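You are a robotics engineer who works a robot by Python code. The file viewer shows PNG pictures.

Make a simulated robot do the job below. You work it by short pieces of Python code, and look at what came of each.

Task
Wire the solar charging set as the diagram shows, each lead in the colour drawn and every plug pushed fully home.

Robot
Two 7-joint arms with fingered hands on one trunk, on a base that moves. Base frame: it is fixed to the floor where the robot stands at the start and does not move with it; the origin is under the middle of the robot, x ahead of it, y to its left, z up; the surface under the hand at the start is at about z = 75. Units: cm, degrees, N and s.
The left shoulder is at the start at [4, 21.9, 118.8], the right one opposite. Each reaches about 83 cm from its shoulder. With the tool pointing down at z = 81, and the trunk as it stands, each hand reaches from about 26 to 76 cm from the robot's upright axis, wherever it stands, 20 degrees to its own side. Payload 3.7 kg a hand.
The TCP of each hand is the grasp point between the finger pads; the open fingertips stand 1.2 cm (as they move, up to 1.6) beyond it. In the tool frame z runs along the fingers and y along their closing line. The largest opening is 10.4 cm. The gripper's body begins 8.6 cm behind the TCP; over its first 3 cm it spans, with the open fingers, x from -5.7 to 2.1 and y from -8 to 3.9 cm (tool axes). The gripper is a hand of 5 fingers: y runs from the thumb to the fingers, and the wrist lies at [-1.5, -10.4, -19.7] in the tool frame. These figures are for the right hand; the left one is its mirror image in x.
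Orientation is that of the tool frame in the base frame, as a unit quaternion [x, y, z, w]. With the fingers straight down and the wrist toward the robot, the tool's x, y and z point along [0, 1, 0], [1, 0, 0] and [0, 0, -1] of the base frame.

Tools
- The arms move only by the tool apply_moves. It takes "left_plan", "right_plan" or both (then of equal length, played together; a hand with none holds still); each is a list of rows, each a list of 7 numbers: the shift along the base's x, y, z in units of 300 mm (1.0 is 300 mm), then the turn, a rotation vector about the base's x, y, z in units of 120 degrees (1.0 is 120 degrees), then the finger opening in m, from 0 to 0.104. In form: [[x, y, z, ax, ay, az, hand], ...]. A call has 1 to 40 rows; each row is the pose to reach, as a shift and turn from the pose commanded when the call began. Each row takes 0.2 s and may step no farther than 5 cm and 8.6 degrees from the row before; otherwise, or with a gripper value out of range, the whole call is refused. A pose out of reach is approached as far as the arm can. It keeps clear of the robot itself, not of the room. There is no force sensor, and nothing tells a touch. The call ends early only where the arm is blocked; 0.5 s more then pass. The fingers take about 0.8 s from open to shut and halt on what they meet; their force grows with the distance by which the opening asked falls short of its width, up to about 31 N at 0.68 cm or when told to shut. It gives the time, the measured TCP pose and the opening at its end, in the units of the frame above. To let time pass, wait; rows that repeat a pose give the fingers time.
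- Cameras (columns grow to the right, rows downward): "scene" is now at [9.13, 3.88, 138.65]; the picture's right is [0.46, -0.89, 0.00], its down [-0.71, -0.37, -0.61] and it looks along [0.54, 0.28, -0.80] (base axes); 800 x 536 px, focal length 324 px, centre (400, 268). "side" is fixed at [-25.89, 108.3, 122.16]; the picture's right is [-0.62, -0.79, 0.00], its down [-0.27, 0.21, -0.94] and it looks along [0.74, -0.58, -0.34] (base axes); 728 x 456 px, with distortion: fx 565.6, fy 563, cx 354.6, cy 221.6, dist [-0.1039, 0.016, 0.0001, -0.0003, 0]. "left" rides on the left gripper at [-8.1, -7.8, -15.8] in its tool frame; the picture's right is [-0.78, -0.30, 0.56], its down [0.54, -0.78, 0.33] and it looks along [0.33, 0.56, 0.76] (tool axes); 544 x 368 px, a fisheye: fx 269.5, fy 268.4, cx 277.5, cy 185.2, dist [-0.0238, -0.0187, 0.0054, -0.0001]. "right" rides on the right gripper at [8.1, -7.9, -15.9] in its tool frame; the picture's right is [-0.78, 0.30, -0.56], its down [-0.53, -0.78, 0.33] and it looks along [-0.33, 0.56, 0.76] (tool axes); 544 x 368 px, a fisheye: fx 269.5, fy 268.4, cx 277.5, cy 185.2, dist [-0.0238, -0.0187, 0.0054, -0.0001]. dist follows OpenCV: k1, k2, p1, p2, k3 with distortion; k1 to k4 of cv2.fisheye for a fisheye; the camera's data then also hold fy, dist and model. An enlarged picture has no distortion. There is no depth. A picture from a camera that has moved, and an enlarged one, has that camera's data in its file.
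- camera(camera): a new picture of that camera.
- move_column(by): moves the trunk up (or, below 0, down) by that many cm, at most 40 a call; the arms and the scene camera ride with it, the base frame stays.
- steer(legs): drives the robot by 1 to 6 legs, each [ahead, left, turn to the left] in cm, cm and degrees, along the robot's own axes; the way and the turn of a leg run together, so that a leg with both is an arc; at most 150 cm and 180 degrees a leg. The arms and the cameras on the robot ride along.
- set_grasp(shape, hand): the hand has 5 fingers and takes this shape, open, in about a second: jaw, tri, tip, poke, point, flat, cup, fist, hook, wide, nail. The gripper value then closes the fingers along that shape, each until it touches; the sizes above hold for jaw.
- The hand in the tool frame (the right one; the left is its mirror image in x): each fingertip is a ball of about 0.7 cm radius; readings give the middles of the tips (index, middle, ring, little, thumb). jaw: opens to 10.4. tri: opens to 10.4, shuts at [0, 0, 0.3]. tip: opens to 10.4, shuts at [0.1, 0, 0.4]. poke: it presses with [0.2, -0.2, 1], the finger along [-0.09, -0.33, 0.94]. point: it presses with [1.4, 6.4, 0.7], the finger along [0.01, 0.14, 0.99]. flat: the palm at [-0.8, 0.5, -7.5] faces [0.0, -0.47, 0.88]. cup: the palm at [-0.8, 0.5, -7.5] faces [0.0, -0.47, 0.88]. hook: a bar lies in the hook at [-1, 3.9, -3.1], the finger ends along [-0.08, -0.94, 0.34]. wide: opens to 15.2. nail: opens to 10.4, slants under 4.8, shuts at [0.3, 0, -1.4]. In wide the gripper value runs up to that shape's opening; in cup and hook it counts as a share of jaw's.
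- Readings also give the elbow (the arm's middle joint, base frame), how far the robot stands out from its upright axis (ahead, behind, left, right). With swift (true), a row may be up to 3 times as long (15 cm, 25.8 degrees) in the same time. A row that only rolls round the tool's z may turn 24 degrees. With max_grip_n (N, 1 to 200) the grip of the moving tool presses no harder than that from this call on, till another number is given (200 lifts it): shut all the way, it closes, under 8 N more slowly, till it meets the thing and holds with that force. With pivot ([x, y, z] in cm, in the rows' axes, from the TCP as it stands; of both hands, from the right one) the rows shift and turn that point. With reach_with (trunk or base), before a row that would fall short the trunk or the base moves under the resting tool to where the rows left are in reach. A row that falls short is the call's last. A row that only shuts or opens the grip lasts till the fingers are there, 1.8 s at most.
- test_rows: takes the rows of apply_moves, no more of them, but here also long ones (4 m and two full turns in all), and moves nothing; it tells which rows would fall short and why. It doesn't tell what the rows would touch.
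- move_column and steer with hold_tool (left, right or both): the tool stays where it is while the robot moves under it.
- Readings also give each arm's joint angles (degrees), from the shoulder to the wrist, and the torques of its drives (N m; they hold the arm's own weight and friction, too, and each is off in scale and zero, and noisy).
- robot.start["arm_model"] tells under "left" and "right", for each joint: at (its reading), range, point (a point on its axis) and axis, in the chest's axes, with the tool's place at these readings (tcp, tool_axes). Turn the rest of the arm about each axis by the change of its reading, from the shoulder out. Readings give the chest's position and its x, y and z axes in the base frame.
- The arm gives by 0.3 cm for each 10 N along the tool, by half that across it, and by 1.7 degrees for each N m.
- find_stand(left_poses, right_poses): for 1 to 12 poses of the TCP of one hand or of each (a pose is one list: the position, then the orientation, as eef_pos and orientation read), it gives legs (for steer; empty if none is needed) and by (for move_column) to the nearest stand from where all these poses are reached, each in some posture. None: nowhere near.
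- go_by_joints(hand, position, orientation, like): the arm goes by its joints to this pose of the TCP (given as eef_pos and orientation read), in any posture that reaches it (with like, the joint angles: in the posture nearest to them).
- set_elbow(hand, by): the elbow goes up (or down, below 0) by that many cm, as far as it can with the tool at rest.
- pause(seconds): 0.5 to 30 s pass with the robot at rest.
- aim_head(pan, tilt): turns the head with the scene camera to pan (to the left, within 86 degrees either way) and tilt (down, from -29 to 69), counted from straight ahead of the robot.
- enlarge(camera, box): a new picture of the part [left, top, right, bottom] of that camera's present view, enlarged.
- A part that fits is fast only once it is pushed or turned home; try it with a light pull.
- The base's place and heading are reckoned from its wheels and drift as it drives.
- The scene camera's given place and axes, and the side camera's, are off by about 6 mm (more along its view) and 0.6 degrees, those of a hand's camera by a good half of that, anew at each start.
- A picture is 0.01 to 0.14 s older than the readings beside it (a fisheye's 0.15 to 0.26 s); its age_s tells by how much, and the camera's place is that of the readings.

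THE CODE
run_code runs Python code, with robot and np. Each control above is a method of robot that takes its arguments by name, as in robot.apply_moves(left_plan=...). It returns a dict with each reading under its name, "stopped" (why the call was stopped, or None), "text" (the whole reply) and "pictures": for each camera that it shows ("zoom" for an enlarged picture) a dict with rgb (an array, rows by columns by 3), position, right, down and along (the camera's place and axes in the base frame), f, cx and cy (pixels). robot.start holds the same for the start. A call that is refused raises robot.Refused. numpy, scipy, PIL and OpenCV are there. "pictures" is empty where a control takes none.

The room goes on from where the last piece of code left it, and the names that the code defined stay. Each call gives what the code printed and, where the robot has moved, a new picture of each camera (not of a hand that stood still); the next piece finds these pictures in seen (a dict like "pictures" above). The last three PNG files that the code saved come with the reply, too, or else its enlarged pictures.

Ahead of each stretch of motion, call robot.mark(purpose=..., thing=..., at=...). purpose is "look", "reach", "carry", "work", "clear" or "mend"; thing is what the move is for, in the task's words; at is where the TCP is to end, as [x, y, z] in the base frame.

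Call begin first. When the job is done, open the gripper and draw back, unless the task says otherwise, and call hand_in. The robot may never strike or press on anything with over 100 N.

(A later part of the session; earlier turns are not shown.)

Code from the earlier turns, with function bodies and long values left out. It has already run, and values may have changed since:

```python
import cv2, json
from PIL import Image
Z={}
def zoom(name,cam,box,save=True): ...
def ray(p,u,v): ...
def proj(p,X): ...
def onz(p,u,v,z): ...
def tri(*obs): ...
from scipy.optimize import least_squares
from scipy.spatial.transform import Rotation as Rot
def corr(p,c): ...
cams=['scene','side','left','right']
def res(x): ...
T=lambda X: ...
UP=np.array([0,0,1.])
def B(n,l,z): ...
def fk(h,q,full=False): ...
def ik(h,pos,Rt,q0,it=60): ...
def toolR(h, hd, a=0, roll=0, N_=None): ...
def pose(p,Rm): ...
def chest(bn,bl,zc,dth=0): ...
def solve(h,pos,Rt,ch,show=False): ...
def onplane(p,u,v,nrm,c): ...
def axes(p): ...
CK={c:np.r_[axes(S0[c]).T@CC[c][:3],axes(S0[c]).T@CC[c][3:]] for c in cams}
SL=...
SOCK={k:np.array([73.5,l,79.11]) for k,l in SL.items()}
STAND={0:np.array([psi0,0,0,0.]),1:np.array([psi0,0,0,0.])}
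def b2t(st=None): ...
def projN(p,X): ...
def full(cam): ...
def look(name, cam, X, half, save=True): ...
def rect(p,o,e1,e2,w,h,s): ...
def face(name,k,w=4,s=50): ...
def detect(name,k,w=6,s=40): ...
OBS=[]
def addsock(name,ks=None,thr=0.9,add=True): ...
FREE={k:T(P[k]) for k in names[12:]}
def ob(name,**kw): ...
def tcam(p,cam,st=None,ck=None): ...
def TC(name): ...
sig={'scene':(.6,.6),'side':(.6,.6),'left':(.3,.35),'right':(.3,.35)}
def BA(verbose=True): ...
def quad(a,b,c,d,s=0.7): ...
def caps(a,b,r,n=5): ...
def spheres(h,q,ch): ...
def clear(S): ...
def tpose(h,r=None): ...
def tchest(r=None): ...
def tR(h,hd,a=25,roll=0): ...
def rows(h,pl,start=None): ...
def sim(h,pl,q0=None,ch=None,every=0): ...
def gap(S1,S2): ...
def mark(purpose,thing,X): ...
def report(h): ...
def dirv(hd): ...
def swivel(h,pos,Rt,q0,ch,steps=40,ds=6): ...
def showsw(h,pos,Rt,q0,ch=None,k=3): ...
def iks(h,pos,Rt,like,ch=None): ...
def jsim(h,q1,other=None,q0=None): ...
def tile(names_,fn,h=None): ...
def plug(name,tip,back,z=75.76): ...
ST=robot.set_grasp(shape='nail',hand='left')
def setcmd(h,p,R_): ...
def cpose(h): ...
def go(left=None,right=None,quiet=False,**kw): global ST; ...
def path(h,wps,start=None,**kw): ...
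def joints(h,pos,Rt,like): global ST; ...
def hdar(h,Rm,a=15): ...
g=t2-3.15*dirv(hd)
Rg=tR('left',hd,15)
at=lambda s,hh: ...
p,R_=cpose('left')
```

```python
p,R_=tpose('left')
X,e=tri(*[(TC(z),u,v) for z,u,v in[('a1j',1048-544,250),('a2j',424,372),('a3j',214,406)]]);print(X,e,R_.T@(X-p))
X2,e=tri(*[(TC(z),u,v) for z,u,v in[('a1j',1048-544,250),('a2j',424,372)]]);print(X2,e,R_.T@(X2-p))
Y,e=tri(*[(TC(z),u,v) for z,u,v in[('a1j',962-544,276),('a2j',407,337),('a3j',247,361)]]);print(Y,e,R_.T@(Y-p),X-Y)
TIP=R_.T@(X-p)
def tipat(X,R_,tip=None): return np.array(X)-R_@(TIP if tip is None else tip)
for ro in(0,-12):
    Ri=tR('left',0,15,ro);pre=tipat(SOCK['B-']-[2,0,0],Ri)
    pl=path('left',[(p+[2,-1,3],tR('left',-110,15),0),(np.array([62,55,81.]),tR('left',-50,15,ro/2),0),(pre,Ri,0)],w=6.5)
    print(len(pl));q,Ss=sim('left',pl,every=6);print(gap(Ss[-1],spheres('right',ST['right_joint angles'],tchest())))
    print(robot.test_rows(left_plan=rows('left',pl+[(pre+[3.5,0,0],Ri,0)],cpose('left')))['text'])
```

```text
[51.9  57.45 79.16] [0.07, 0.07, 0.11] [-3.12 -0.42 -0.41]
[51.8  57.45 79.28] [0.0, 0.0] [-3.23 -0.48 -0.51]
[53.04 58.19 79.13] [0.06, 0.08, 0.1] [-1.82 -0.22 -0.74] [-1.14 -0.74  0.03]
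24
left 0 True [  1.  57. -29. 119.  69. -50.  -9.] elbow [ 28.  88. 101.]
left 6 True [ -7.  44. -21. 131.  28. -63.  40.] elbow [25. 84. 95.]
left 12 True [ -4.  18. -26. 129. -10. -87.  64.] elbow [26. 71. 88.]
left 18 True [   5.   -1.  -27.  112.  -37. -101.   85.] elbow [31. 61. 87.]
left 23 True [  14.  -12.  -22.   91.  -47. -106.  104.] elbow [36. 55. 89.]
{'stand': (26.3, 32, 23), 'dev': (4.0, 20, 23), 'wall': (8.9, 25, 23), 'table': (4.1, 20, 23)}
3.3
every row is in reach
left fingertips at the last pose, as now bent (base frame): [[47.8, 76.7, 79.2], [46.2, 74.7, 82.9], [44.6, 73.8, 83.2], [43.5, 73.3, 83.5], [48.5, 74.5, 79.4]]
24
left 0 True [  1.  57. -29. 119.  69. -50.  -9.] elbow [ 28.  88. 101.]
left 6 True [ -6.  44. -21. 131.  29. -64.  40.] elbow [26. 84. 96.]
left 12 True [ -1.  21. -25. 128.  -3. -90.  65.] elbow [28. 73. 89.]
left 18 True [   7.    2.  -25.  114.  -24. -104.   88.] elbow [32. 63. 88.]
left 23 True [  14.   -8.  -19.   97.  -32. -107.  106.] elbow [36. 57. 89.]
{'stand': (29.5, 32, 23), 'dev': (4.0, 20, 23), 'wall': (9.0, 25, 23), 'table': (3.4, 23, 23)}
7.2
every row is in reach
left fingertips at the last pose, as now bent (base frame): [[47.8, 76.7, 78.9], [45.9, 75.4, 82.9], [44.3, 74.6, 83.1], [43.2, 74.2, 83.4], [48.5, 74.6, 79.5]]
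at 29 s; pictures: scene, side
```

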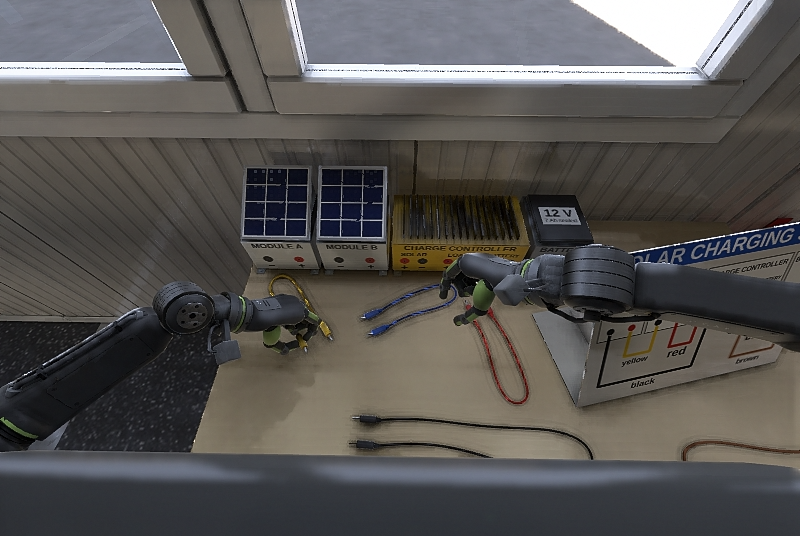

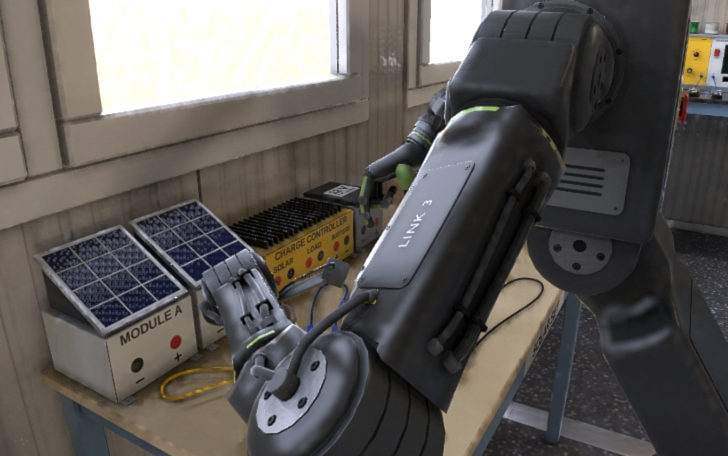

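```python
ro=-10;Ri=Rot.from_euler('x',ro,degrees=True).as_matrix()@tR('left',7,15);pre=tipat(SOCK['B-']-[2,0,0],Ri)
p,R_=cpose('left')
pl=path('left',[(p+[2,-1,3],tR('left',-110,15),0),(np.array([62,55,81.]),tR('left',-48,15,ro/2),0),(pre,Ri,0)],w=6.5)
go(left=pl,max_grip_n=14)
X=SOCK['B-']-[1.5,0,0]
look('b1l','left',X,4,False);look('b1r','right',X,5,False);look('b1s','scene',X,6,False);look('b1d','side',X,5,False)
tile(['b1l','b1r'],'t1');tile(['b1s','b1d'],'t2')
```

```text
left t 34.9 tcp [68.58 54.01 77.94] hd,pitch (6.6, -1.1) w 0.65 q [19.6, -1.9, -28.5, 92.7, -24.0, -114.9, 120.1] elbow [39. 60. 90.] tips [-0.51, 0.9, -1.41] [-0.32, -1.28, -1.59] chest [ 22.71  40.14 118.87] {'stand': (27.6, 32), 'dev': (3.7, 20), 'wall': (8.0, 25), 'table': (3.6, 23)}
  miss [ 0.02 -0.11  0.03] [ 0.04 -0.09 -0.33] w 0.65
at 35 s; pictures: scene, left, side, t1.png, t2.png
```

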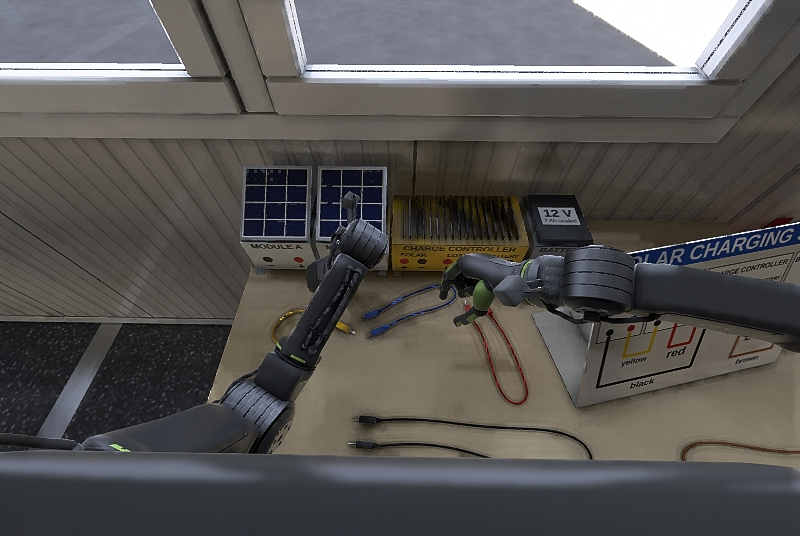

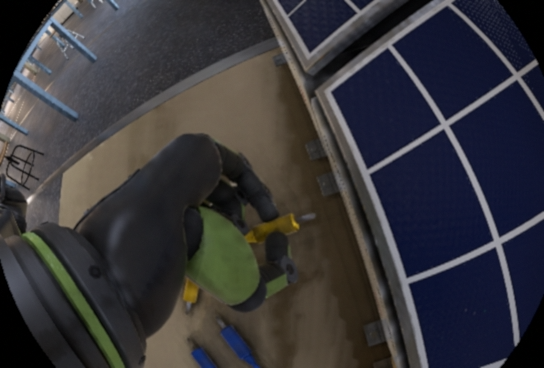

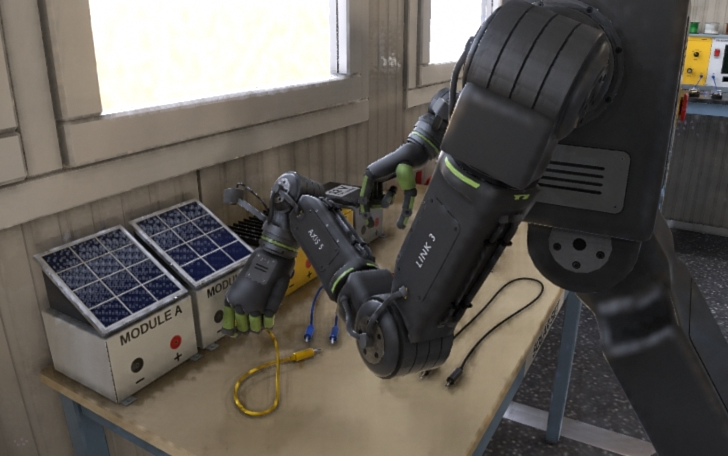

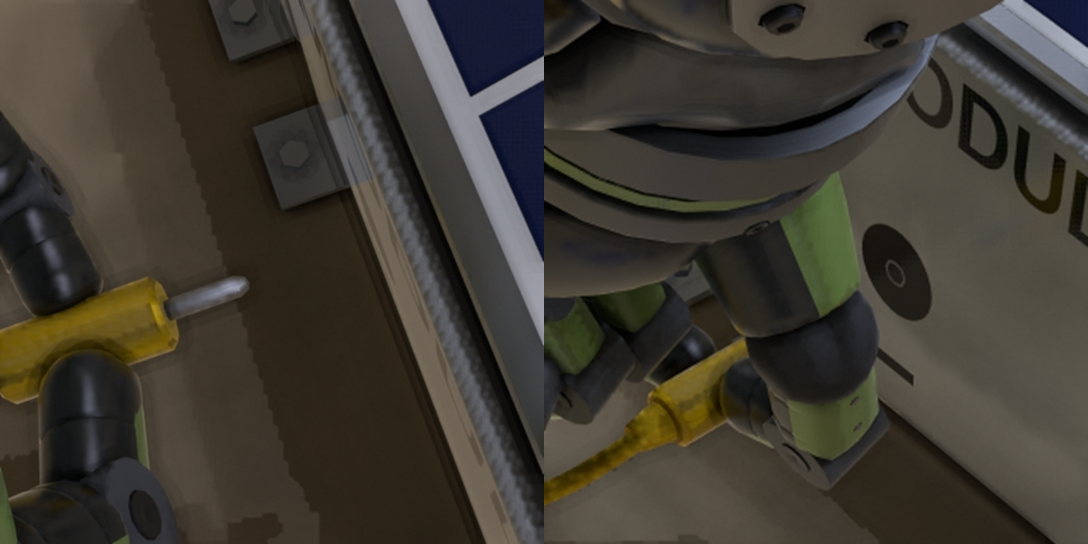

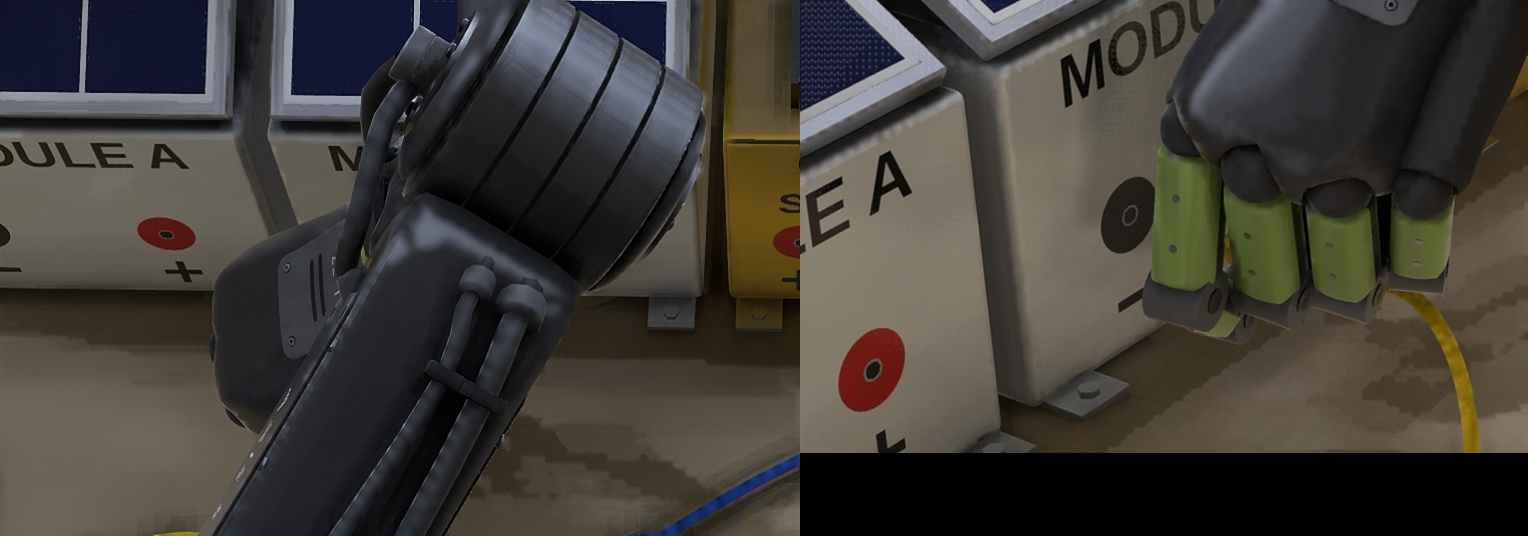

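```python
def draw(name,items,scale=1,fn=None):
    p=TC(name) if 'loc' not in Z[name] else LC(name);im=cv2.resize(p['rgb'],None,fx=scale,fy=scale,interpolation=cv2.INTER_CUBIC).copy()
    for pts,col in items:
        uv=(projN(p,pts)+.5)*scale-.5
        if len(uv)==1:cv2.drawMarker(im,tuple(int(round(x)) for x in uv[0]),col,cv2.MARKER_CROSS,9,1)
        else:cv2.polylines(im,[np.round(uv*16).astype(np.int32)],False,col,1,cv2.LINE_AA,4)
    if fn:Image.fromarray(im).save(fn+'.png')
    return im
def circ(c,d,r,n=40):
    d=d/np.linalg.norm(d);a=np.cross(d,UP);a/=np.linalg.norm(a);b=np.cross(d,a);t=np.linspace(0,2*np.pi,n)[:,None];return c+r*(np.cos(t)*a+np.sin(t)*b)
RB=0.625;RP=0.19;LP=1.33;LB=3.03
def plugitems(name,tip,d,col=(0,255,255)):
    o=TC(name)['position'];s=np.cross(d,tip-o);s/=np.linalg.norm(s);f=tip-LP*d;b=f-LB*d
    return [(circ(f-.06*d,d,RB),col),(circ(b+.06*d,d,RB),col),(np.array([f+RB*s,b+RB*s]),col),(np.array([f-RB*s,b-RB*s]),col),(np.array([f+RP*s,tip-.15*d+RP*s,tip,tip-.15*d-RP*s,f-RP*s]),col),(np.array([b-.8*d]),col)]
def sockitems(k): return [(circ(SOCK[k],np.array([1.,0,0]),1.06),(0,255,0)),(circ(SOCK[k],np.array([1.,0,0]),.28),(0,255,0))]
look('b1l2','left',SOCK['B-']-[1.3,-.5,0],2.6,False);look('b1r2','right',SOCK['B-']-[3.2,0,0],3.8,False)
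p,R_=tpose('left');tp=p+R_@TIP;print(tp,SOCK['B-'])
print(detect('b1r2','B-'),detect('b1r','B-'),detect('b1d','A+'))
for n in['b1l2','b1r2']:draw(n,plugitems(n,tp,np.array([1.,0,0]))+sockitems('B-'),2,'o_'+n)
Image.fromarray(cv2.resize(Z['b1l2']['rgb'],None,fx=2,fy=2,interpolation=cv2.INTER_CUBIC)).save('raw.png')
```

```text
[71.52 54.14 79.14] [73.5  54.27 79.11]
(array([416.24, 232.78]), 0.9611427187919617, array([ 0.  , -0.26,  0.04])) (array([352.1 , 272.38]), 0.9607077836990356, array([ 0.  , -0.26,  0.04])) (array([ 71.57, 369.53]), 0.9852582216262817, array([0.  , 0.01, 0.  ]))
at 35 s; pictures: o_b1l2.png, o_b1r2.png, raw.png
```

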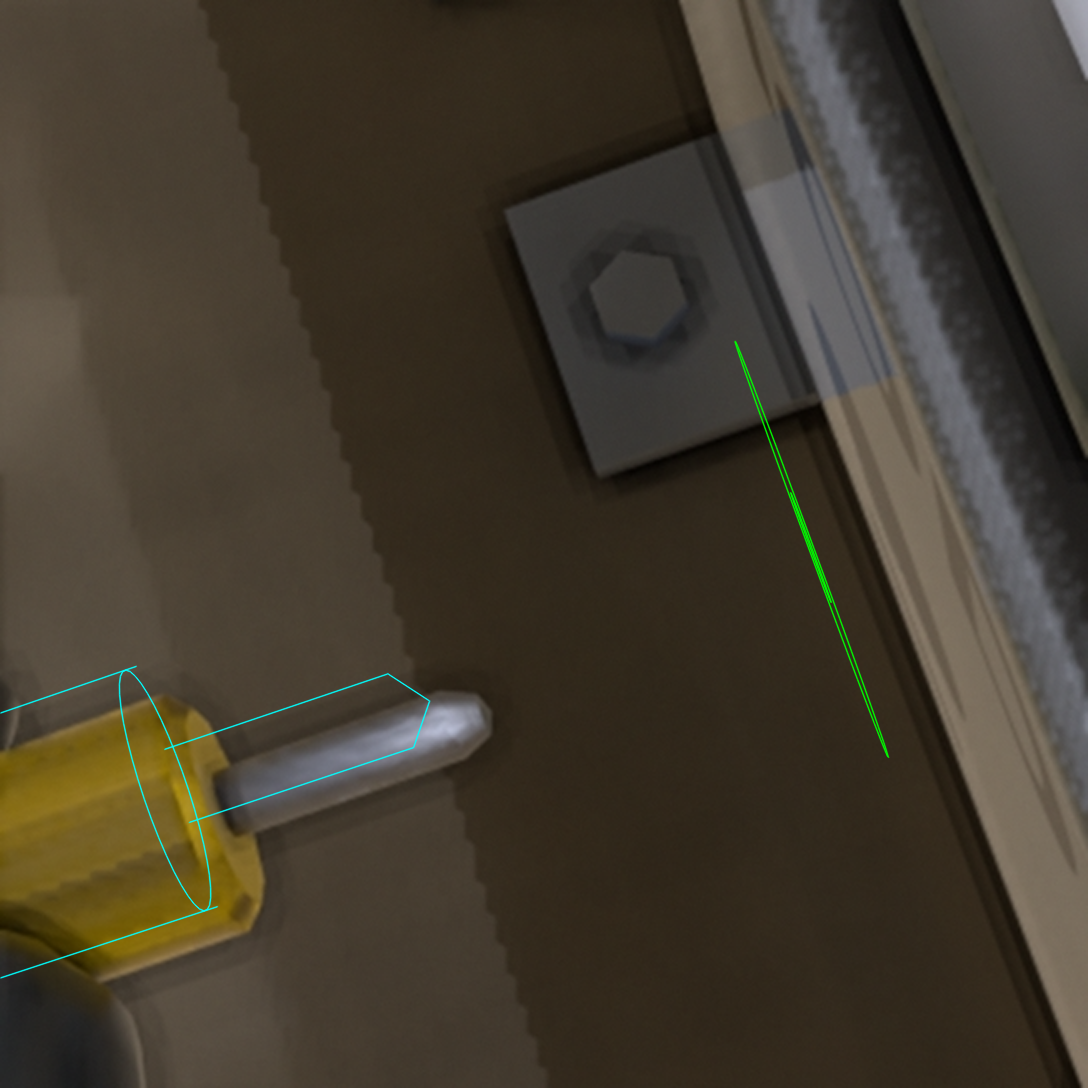

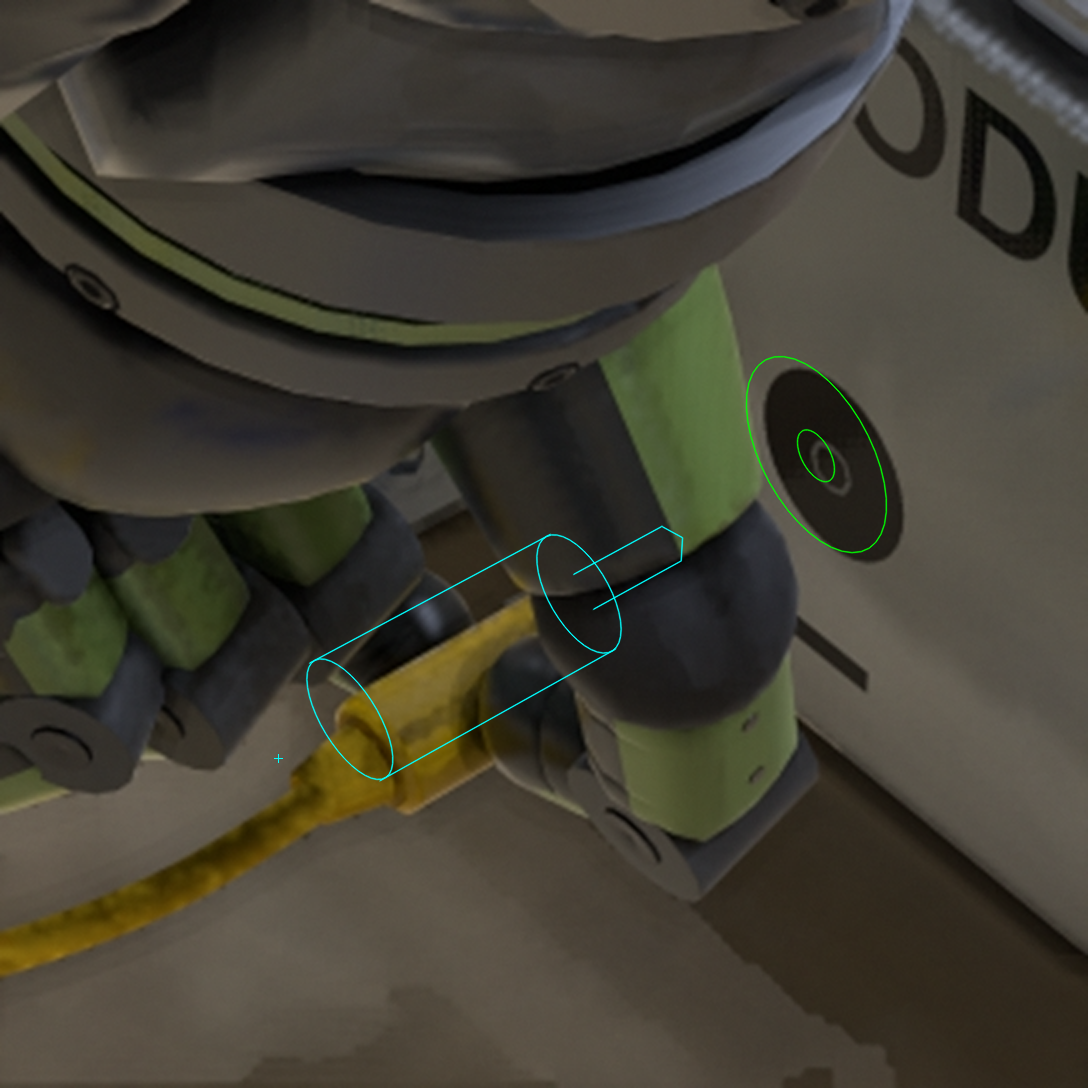

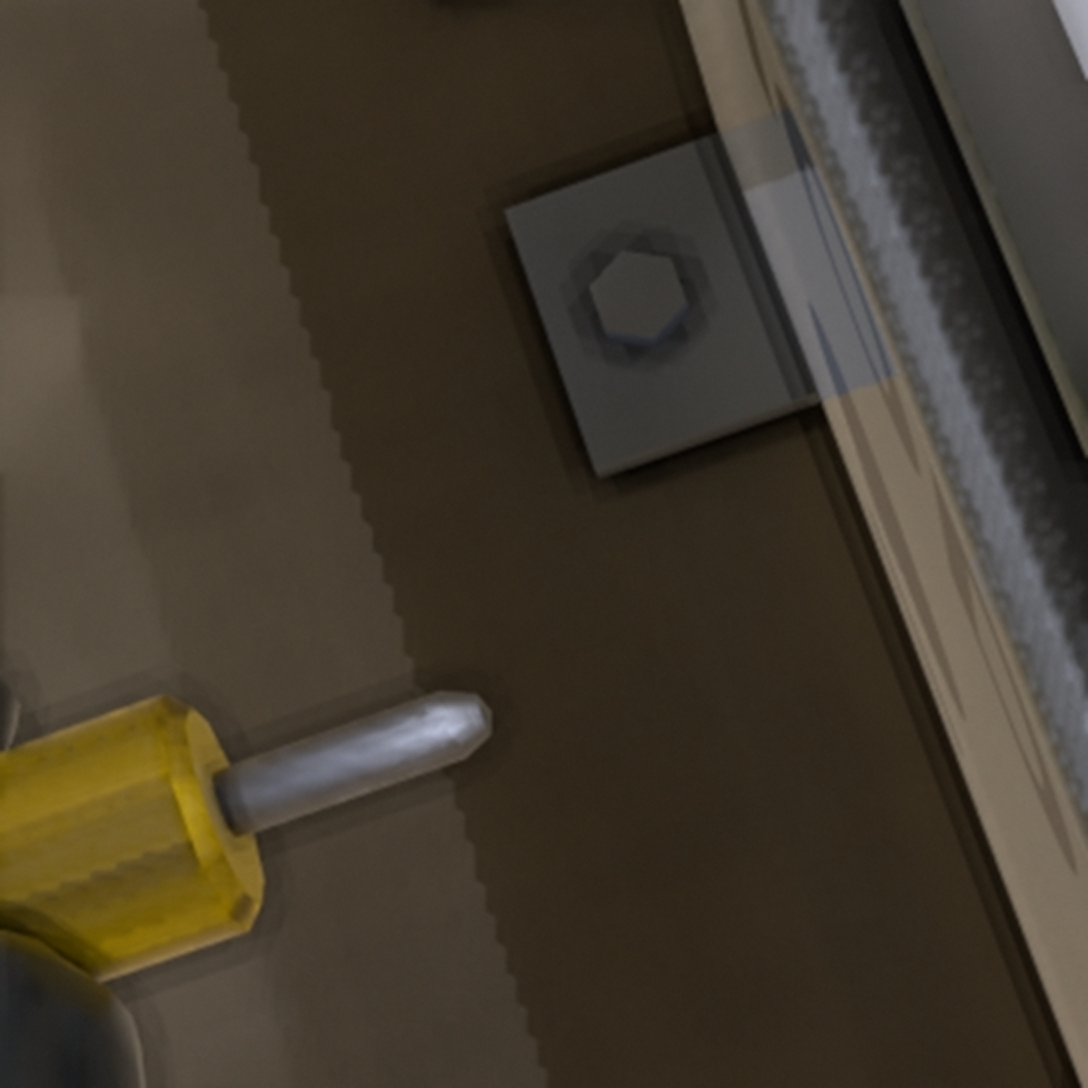

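```python
def crops(lst,fn,half=30,sc=4,cols=5):
    ims=[]
    for z,u,v in lst:
        M=np.array([[1/sc,0,u-half],[0,1/sc,v-half]],np.float32)
        im=cv2.warpAffine(Z[z]['rgb'],M,(2*half*sc,2*half*sc),flags=cv2.INTER_CUBIC|cv2.WARP_INVERSE_MAP)
        im=np.clip(im.astype(float)*min(3,230/max(np.percentile(im,99.5),1)),0,255).astype(np.uint8).copy()
        cv2.drawMarker(im,(half*sc,half*sc),(255,0,255),cv2.MARKER_CROSS,11,1);cv2.putText(im,'%s %.0f %.0f'%(z,u,v),(3,14),0,.45,(0,255,0),1);ims.append(im)
    while len(ims)%cols:ims.append(ims[0]*0)
    Image.fromarray(np.vstack([np.hstack(ims[i:i+cols]) for i in range(0,len(ims),cols)])).save(fn+'.png')
look('b1l3','left',[72.6,45.5,75.5],3,False);look('b1l4','left',[72.6,58.5,75.5],3.5,False)
bo={'bA2':[('scA',357,276),('sdA',374,304)],'bB1':[('scA',424,282),('sdA',425,271),('b1d',289,390)],'bB2':[('scA',674,307),('sdA',588,163),('b1s',672,315)]}
lst=[]
for k,o in bo.items():
    X,e=tri(*[(TC(z),u,v) for z,u,v in o]);print(k,X,e);FREE[k]=X
    for z in['scA','sdA','s1a','b1s','b1d','b1l3','b1l4']:
        uv=projN(TC(z),X)[0];hh,ww=Z[z]['rgb'].shape[:2]
        if 0<uv[0]<ww and 0<uv[1]<hh and z[:3]!='b1l':lst.append((z,*np.round(uv)))
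crops(lst,'cr',half=20,sc=6);tile(['b1l3','b1l4'],'t1')
```

```text
bA2 [72.77 60.39 75.45] [0.03, 0.03]
bB1 [72.77 57.   75.41] [0.07, 0.02, 0.05]
bB2 [72.68 44.42 75.45] [0.03, 0.08, 0.11]
at 35 s; pictures: cr.png, t1.png
```

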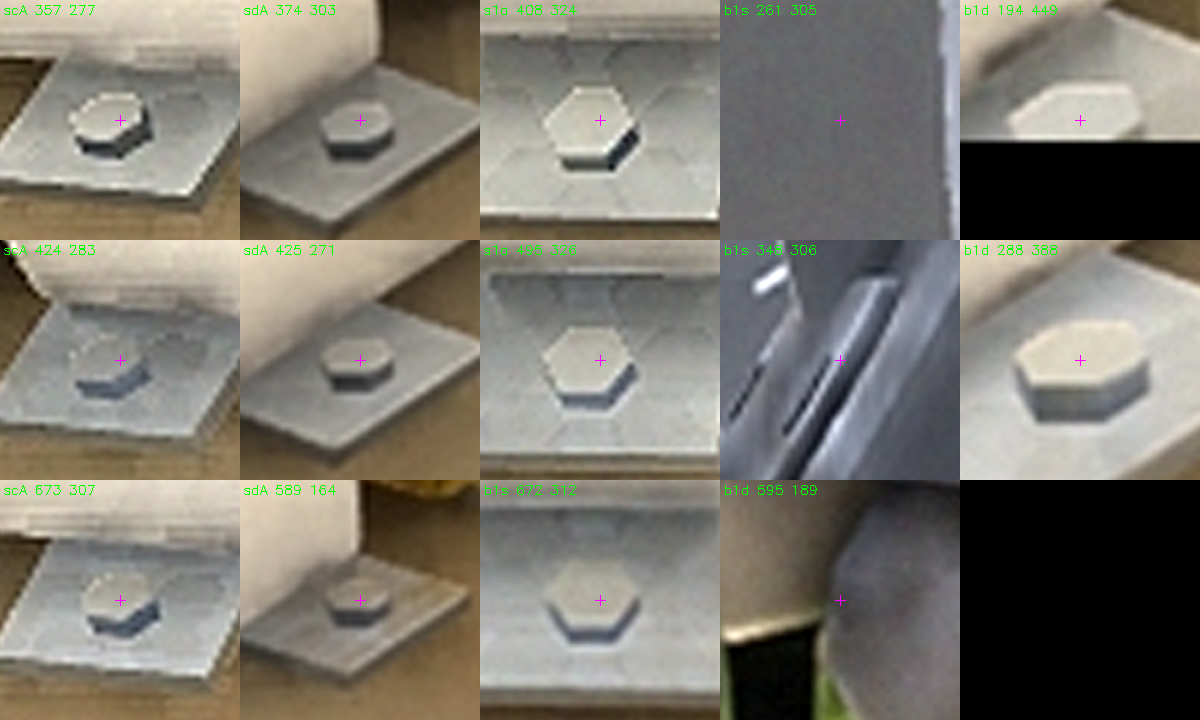

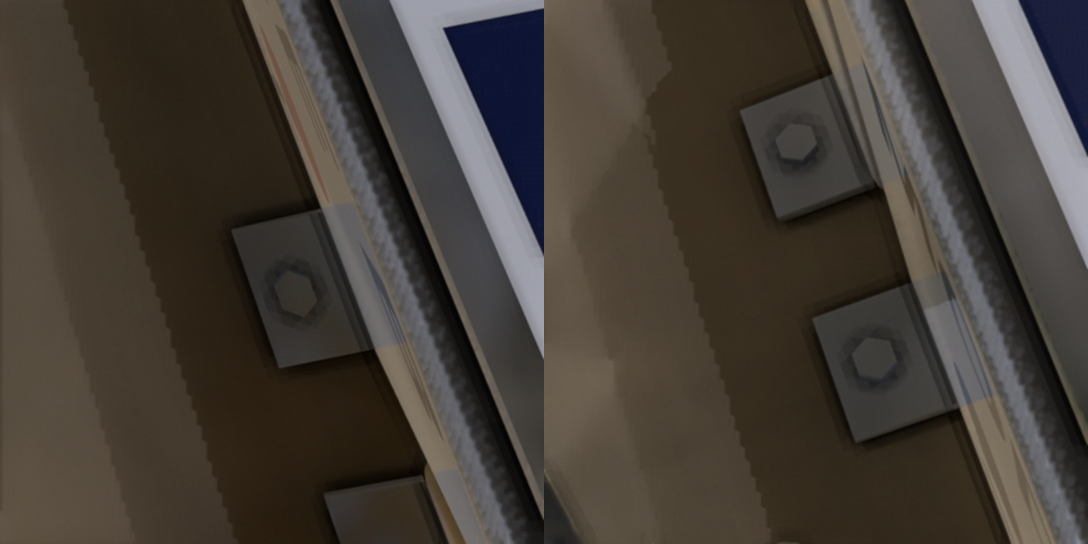

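```python
ob('scA',bA2=(355.2,276.8),bB1=(422.2,282.7),bB2=(672.8,306.2));ob('sdA',bA2=(373.5,303.3),bB1=(424.5,270.7),bB2=(588.7,163.2))
ob('s1a',bA2=(406.3,324.2),bB1=(493,326));ob('b1d',bB1=(288.2,386.8));ob('b1s',bB2=(670.8,311.2))
ob('b1l3',bB2=(294.5,294));ob('b1l4',bA2=(252,143),bB1=(330,358));ob('b1l2',bB1=(319,147.5))
addsock('b1r2',['B-']);addsock('b1d',['A+']);addsock('b1s',['A+'])
FREE['pj']=np.array([51.9,57.45,79.16]);ob('a1j',pj=(504,250));ob('a2j',pj=(424,372));ob('a3j',pj=(214,406))
FREE['pe']=np.array([52.75,56.54,75.7]);ob('a1e',pe=(447,185));ob('a2f',pe=(455,338));ob('a3f',pe=(283,418))
FREE['pf']=np.array([55.8,54.1,75.7]);ob('a1e',pf=(338,35));ob('a2f',pf=(542,249));ob('a3f',pf=(469,411));ob('a1d',pf=(464,186));ob('a2e',pf=(444,346))
OBS[:]=[o for o in OBS if not(o[0]=='rt0' and o[1] in('dTR',))and o[1]!='dTR']
FREE.pop('dTR',None)
FLAT=['Y1','Y2','U1','U2','K1','K2','R1','R2','pe','pf']
NU={}
def gkey(z):
    p=Z[z]
    if p['cam']=='side':return None
    for k in NU:
        if k[0]==p['cam'] and k[1]==p['st'] and np.linalg.norm(np.array(k[2])-p['position'])<.06:return k
    k=(p['cam'],p['st'],tuple(p['position']));NU[k]=np.zeros(6);return k
def nuis(p,nu):
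    q=dict(p);q['position']=p['position']+nu[:3];A=Rot.from_rotvec(np.radians(nu[3:])).as_matrix()@axes(p);q['right'],q['down'],q['along']=A.T;return q
def TC(name,raw=False):
    z=Z[name];p=tcam(z,z['cam'],STAND[0 if z['cam']=='side' else z['st']]);k=gkey(name)
    return p if(raw or k is None) else nuis(p,NU[k])
from scipy.sparse import lil_matrix
def BA(verbose=True,sn=(.08,.1)):
    by={}
    for z,k,uv in OBS:by.setdefault(z,[]).append((k,uv))
    gk={z:gkey(z) for z in by};blocks={}
    for c in cams:blocks['c',c]=CK[c]
    for s in STAND:blocks['s',s]=STAND[s][:3]
    blocks['tz',0]=STAND[0][3:]
    for k in SOCK:blocks['p',k]=SOCK[k][1:2]
    for k in FREE:blocks['p',k]=FREE[k]
    for k in set(gk.values())-{None}:blocks['n',k]=NU[k]
    sl={};o=0
    for b,v in blocks.items():sl[b]=slice(o,o+len(v));o+=len(v)
    x=np.concatenate(list(blocks.values())).astype(float)
    pt=lambda x,k:np.array([73.5,x[sl['p',k]][0],79.11]) if k in SOCK else x[sl['p',k]]
    terms=[]
    for z,l in by.items():
        c=Z[z]['cam'];s_=0 if c=='side' else Z[z]['st'];uv=np.array([u for _,u in l]);px=np.array([[.4 if k in SOCK else .7 if k[0]=='b' else 1.3] for k,_ in l])
        def f(x,z=z,l=l,c=c,s_=s_,uv=uv,px=px,cm=False):
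            p=tcam(Z[z],c,np.r_[x[sl['s',s_]],x[sl['tz',0]]],x[sl['c',c]])
            if gk[z]:p=nuis(p,x[sl['n',gk[z]]])
            X=np.array([pt(x,k) for k,_ in l]);D=np.linalg.norm(X-p['position'],axis=1)[:,None]
            e=(projN(p,X)-uv)*D/p['f'];return e if cm else(e/np.hypot(.012,D/p['f']*px)).ravel()
        terms.append((f,[('c',c),('s',s_),('tz',0)]+([('n',gk[z])] if gk[z] else [])+[('p',k) for k in set(k for k,_ in l)],z))
    for c in cams:terms.append((lambda x,c=c:x[sl['c',c]]/np.repeat(sig[c],3),[('c',c)],None))
    for k in SOCK:terms.append((lambda x,k=k:(x[sl['p',k]]-SL[k])/.03,[('p',k)],None))
    for k in set(gk.values())-{None}:terms.append((lambda x,k=k:x[sl['n',k]]/np.repeat((.04,.05) if k[0]=='scene' else sn,3),[('n',k)],None))
    def fz(x):
        zs=np.array([pt(x,k)[2] for k in FLAT]);return(zs-zs.mean())/.02
    terms.append((fz,[('p',k) for k in FLAT],None))
    for it in range(6):
        H=np.eye(len(x))*1e-4;gv=np.zeros(len(x));allr=[]
        for f,bs,z in terms:
            r=f(x);idx=np.concatenate([np.arange(len(x))[sl[b]] for b in bs]);J=np.zeros((len(r),len(idx)))
            for j,i in enumerate(idx):
                y=x.copy();y[i]+=1e-3;J[:,j]=(f(y)-r)/1e-3
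            w=1/np.sqrt(1+(r/2)**2) if z else np.ones(len(r));H[np.ix_(idx,idx)]+=J.T@(J*w[:,None]);gv[idx]+=J.T@(r*w);allr+=list(r)
        dx=np.linalg.solve(H,-gv);x+=dx
        if np.abs(dx).max()<3e-3:break
    sd_=np.sqrt(np.diag(np.linalg.inv(H)))
    for c in cams:CK[c]=x[sl['c',c]]
    for s in STAND:STAND[s]=np.r_[x[sl['s',s]],x[sl['tz',0]]]
    for k in SOCK:SOCK[k]=pt(x,k)
    for k in FREE:FREE[k]=pt(x,k).copy()
    for k in set(gk.values())-{None}:NU[k]=x[sl['n',k]]
    if verbose:
        for c in cams:print(c,CK[c],'+-',sd_[sl['c',c]])
        print(STAND,'rms',np.sqrt(np.mean(np.square(allr))).round(2))
        print({z:float(np.abs(f(x,cm=True)).max().round(2)) for f,_,z in terms if z and np.abs(f(x,cm=True)).max()>.05})
        if verbose>1:
            for k in NU:
                if np.abs(NU[k]).max()>0:print(k[0],k[1],np.array(k[2]),NU[k])
BA(2);print({k:FREE[k] for k in['bA2','bB1','bB2','pj','pe','U1']})
```

```text
b1r2 B- 0.961 [ 0.   -0.26  0.04] | 
b1d A+ 0.985 [0.   0.01 0.  ] | 
b1s A+ 0.986 [ 0.    0.01 -0.01] | 
scene [ 0.66  0.47 -0.49  0.22 -0.61 -0.71] +- [0.11 0.16 0.12 0.11 0.09 0.1 ]
side [-0.18 -0.52  0.01  0.16 -0.07  0.32] +- [0.24 0.16 0.12 0.06 0.13 0.09]
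left [-0.14  0.13  0.05  0.22  0.14 -0.02] +- [0.07 0.08 0.12 0.09 0.09 0.11]
right [-0.33 -0.19  0.21 -0.08  0.02 -0.08] +- [0.11 0.12 0.12 0.12 0.13 0.12]
{0: array([20.94, -0.12, -0.03,  0.12]), 1: array([20.4 ,  0.38,  0.29,  0.12])} rms 0.41
{'scB': 0.08, 'sdr': 0.08, 'lfR': 0.14, 'rt0': 0.46, 'scY': 0.09, 'r1p': 0.09, 'l1p': 0.12, 'a3': 0.06, 'a7': 0.1, 'a2j': 0.06}
scene 0 [  9.13   3.88 138.65] [-0.01  0.   -0.01 -0.02  0.01  0.01]
left 0 [ 27.65  34.53 127.52] [-0.    0.01 -0.06  0.06  0.01 -0.03]
right 0 [ 34.72   9.6  121.39] [ 0.02 -0.01  0.   -0.02  0.   -0.01]
scene 1 [ 15.59  48.78 138.21] [ 0.   -0.01  0.    0.01 -0.   -0.  ]
right 1 [ 35.76  66.26 121.38] [ 0.09  0.04 -0.01  0.03 -0.11  0.05]
left 1 [ 20.43  87.28 127.5 ] [ 0.02  0.03  0.02 -0.01 -0.04  0.01]
scene 1 [ 15.63  48.51 138.15] [ 0.    0.   -0.    0.01 -0.   -0.01]
right 1 [ 34.95  44.14 108.88] [-0.04 -0.08 -0.01 -0.09  0.06 -0.04]
left 1 [27.26 74.14 97.37] [-0.07  0.04  0.07 -0.    0.06  0.02]
left 1 [26.99 74.29 94.  ] [ 0.03 -0.09 -0.01 -0.06  0.01 -0.04]
scene 1 [ 15.76  48.36 138.24] [ 0.   -0.    0.01 -0.   -0.01 -0.  ]
left 1 [50.99 71.56 96.04] [-0.01  0.   -0.02  0.01  0.01 -0.  ]
right 1 [ 35.04  43.86 108.77] [-0.05  0.04 -0.01  0.03  0.05  0.06]
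left 1 [21.41 74.07 95.2 ] [-0.07  0.08 -0.05  0.04  0.04  0.  ]
left 1 [21.84 73.94 93.07] [ 0.06 -0.01  0.05 -0.02 -0.04  0.01]
left 1 [26.32 73.67 94.87] [ 0.04 -0.03  0.02 -0.02 -0.02  0.  ]
{'bA2': array([72.7 , 60.5 , 75.49]), 'bB1': array([72.71, 57.1 , 75.49]), 'bB2': array([72.7 , 44.46, 75.5 ]), 'pj': array([51.8 , 57.47, 79.14]), 'pe': array([52.69, 56.51, 75.73]), 'U1': array([60.63, 48.93, 75.73])}
at 35 s; pictures: none, as the robot has not moved
```

```python
def dvec(hd,pt): return np.array([np.cos(np.radians(hd))*np.cos(np.radians(pt)),np.sin(np.radians(hd))*np.cos(np.radians(pt)),np.sin(np.radians(pt))])
def fitplug(obs,tip0,hd0=0,pt0=0,prior=None,verbose=True):
    # obs: (picture, kind, value, u, v); kind 'pt': axis point at that distance behind the tip; 'e': silhouette point at that radius
    Cs={o[0]:TC(o[0]) for o in obs};rs=[ray(Cs[o[0]],o[3],o[4]) for o in obs]
    def res(x):
        tip=x[:3];d=dvec(x[3],x[4]);r=[]
        for o,(c,w) in zip(obs,rs):
            if o[1]=='pt':
                X=tip-o[2]*d-c;e=X-w*(X@w);r+=list(e/(.025 if o[2]==0 else .05))
            else:
                n=np.cross(d,w);n/=np.linalg.norm(n);r.append((abs((tip-c)@n)-o[2]*(x[5] if o[2]>.4 else 1))/.02)
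        r.append((x[5]-1)/.03);r+=[(x[3]-hd0)/20,(x[4]-pt0)/8]+list((x[:3]-tip0)/(prior or 1.))
        return np.array(r)
    s=least_squares(res,np.r_[tip0,hd0,pt0,1]);sd_=np.sqrt(np.diag(np.linalg.inv(s.jac.T@s.jac)))
    if verbose:print('tip',s.x[:3],'hd,pitch',s.x[3:5],'rscale',s.x[5].round(3),'+-',sd_[:5],'maxres',np.abs(s.fun).max().round(1))
    return s.x[:3],dvec(*s.x[3:5])
def h2(z,items,k=2): return [(z,a,b,(u+.5)/k-.5,(v+.5)/k-.5) for a,b,u,v in items]
o=h2('b1l2',[('pt',0,491,714),('e',RB,0,753),('e',RB,160,696),('e',RB,100,979),('e',RB,248,931),('e',RP,228,768),('e',RP,425,695),('e',RP,250,833),('e',RP,452,765)])
o+=h2('b1r2',[('e',RB,347,704),('e',RB,528,598),('e',RB,412,812),('e',RB,488,769),('pt',5.15,303,797)])
p,R_=tpose('left');tp,d=fitplug(o,p+R_@TIP)
print('in tool',R_.T@(tp-p),'earlier',TIP,'need',SOCK['B-']-tp)
Image.fromarray(np.hstack([draw(n,plugitems(n,tp,d)+sockitems('B-'),1.5) for n in['b1l2','b1r2']])).save('t1.png')
```

```text
tip [71.38 54.01 79.01] hd,pitch [0.3  1.16] rscale 0.975 +- [0.03 0.03 0.09 0.72 1.5 ] maxres 1.5
in tool [-3.11 -0.43 -0.23] earlier [-3.12 -0.42 -0.41] need [2.12 0.3  0.1 ]
at 35 s; pictures: t1.png
```

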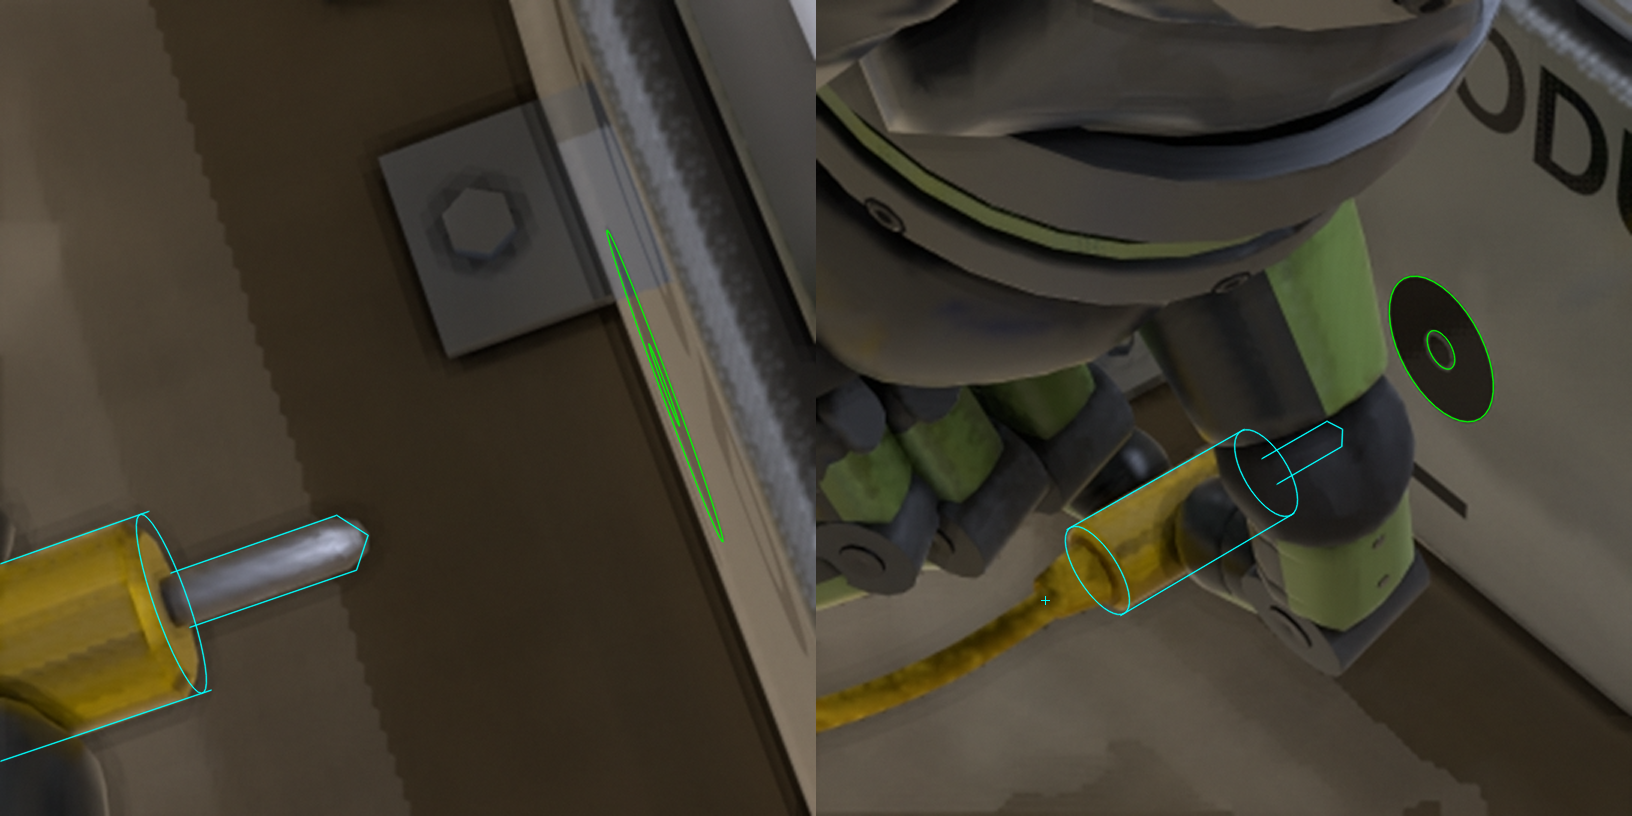

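```python
LP=1.4;LB=3.0
p,R_=tpose('left');TIP=R_.T@(np.array([71.38,53.99,79.05])-p);DIR=R_.T@d
def tipnow(h='left'):
    p,R_=tpose(h);return p+R_@TIP
pc,Rc_=cpose('left');K='B-'
mark('work','yellow plug into Module B minus',pc+[3.5,.3,0])
dl=SOCK[K]-[.45,0,0]-tipnow()
go(left=[(pc+dl*[.35,.7,.7],Rc_,0),(pc+dl*[.7,1,1],Rc_,0),(pc+dl,Rc_,0)])
print('need',SOCK[K]-tipnow())
look('b2l','left',SOCK[K]-[1.0,-.5,0],2.6,False);look('b2r','right',SOCK[K]-[2.5,0,0],3.8,False);look('b2d','side',SOCK[K],3,False)
p,R_=tpose('left')
Image.fromarray(np.hstack([draw(n,plugitems(n,tipnow(),R_@DIR)+sockitems(K)+[(FREE['bB1'][None],(255,0,255))],1.5) for n in['b2l','b2r']])).save('t1.png')
```

```text
left t 36.5 tcp [70.01 54.35 77.73] hd,pitch (7.0, -1.1) w 0.65 q [23.0, -0.1, -29.6, 89.3, -20.1, -114.5, 122.3] elbow [40. 61. 90.] tips [-0.51, 0.9, -1.41] [-0.32, -1.28, -1.59] chest [ 22.54  40.08 118.89] {'stand': (28.3, 32), 'dev': (2.2, 20), 'wall': (6.5, 25), 'table': (3.7, 23)}
  miss [-0.05  0.02 -0.28] [ 0.21 -0.08  0.17] w 0.65
need [ 0.52 -0.15  0.31]
at 37 s; pictures: scene, left, side, t1.png
```

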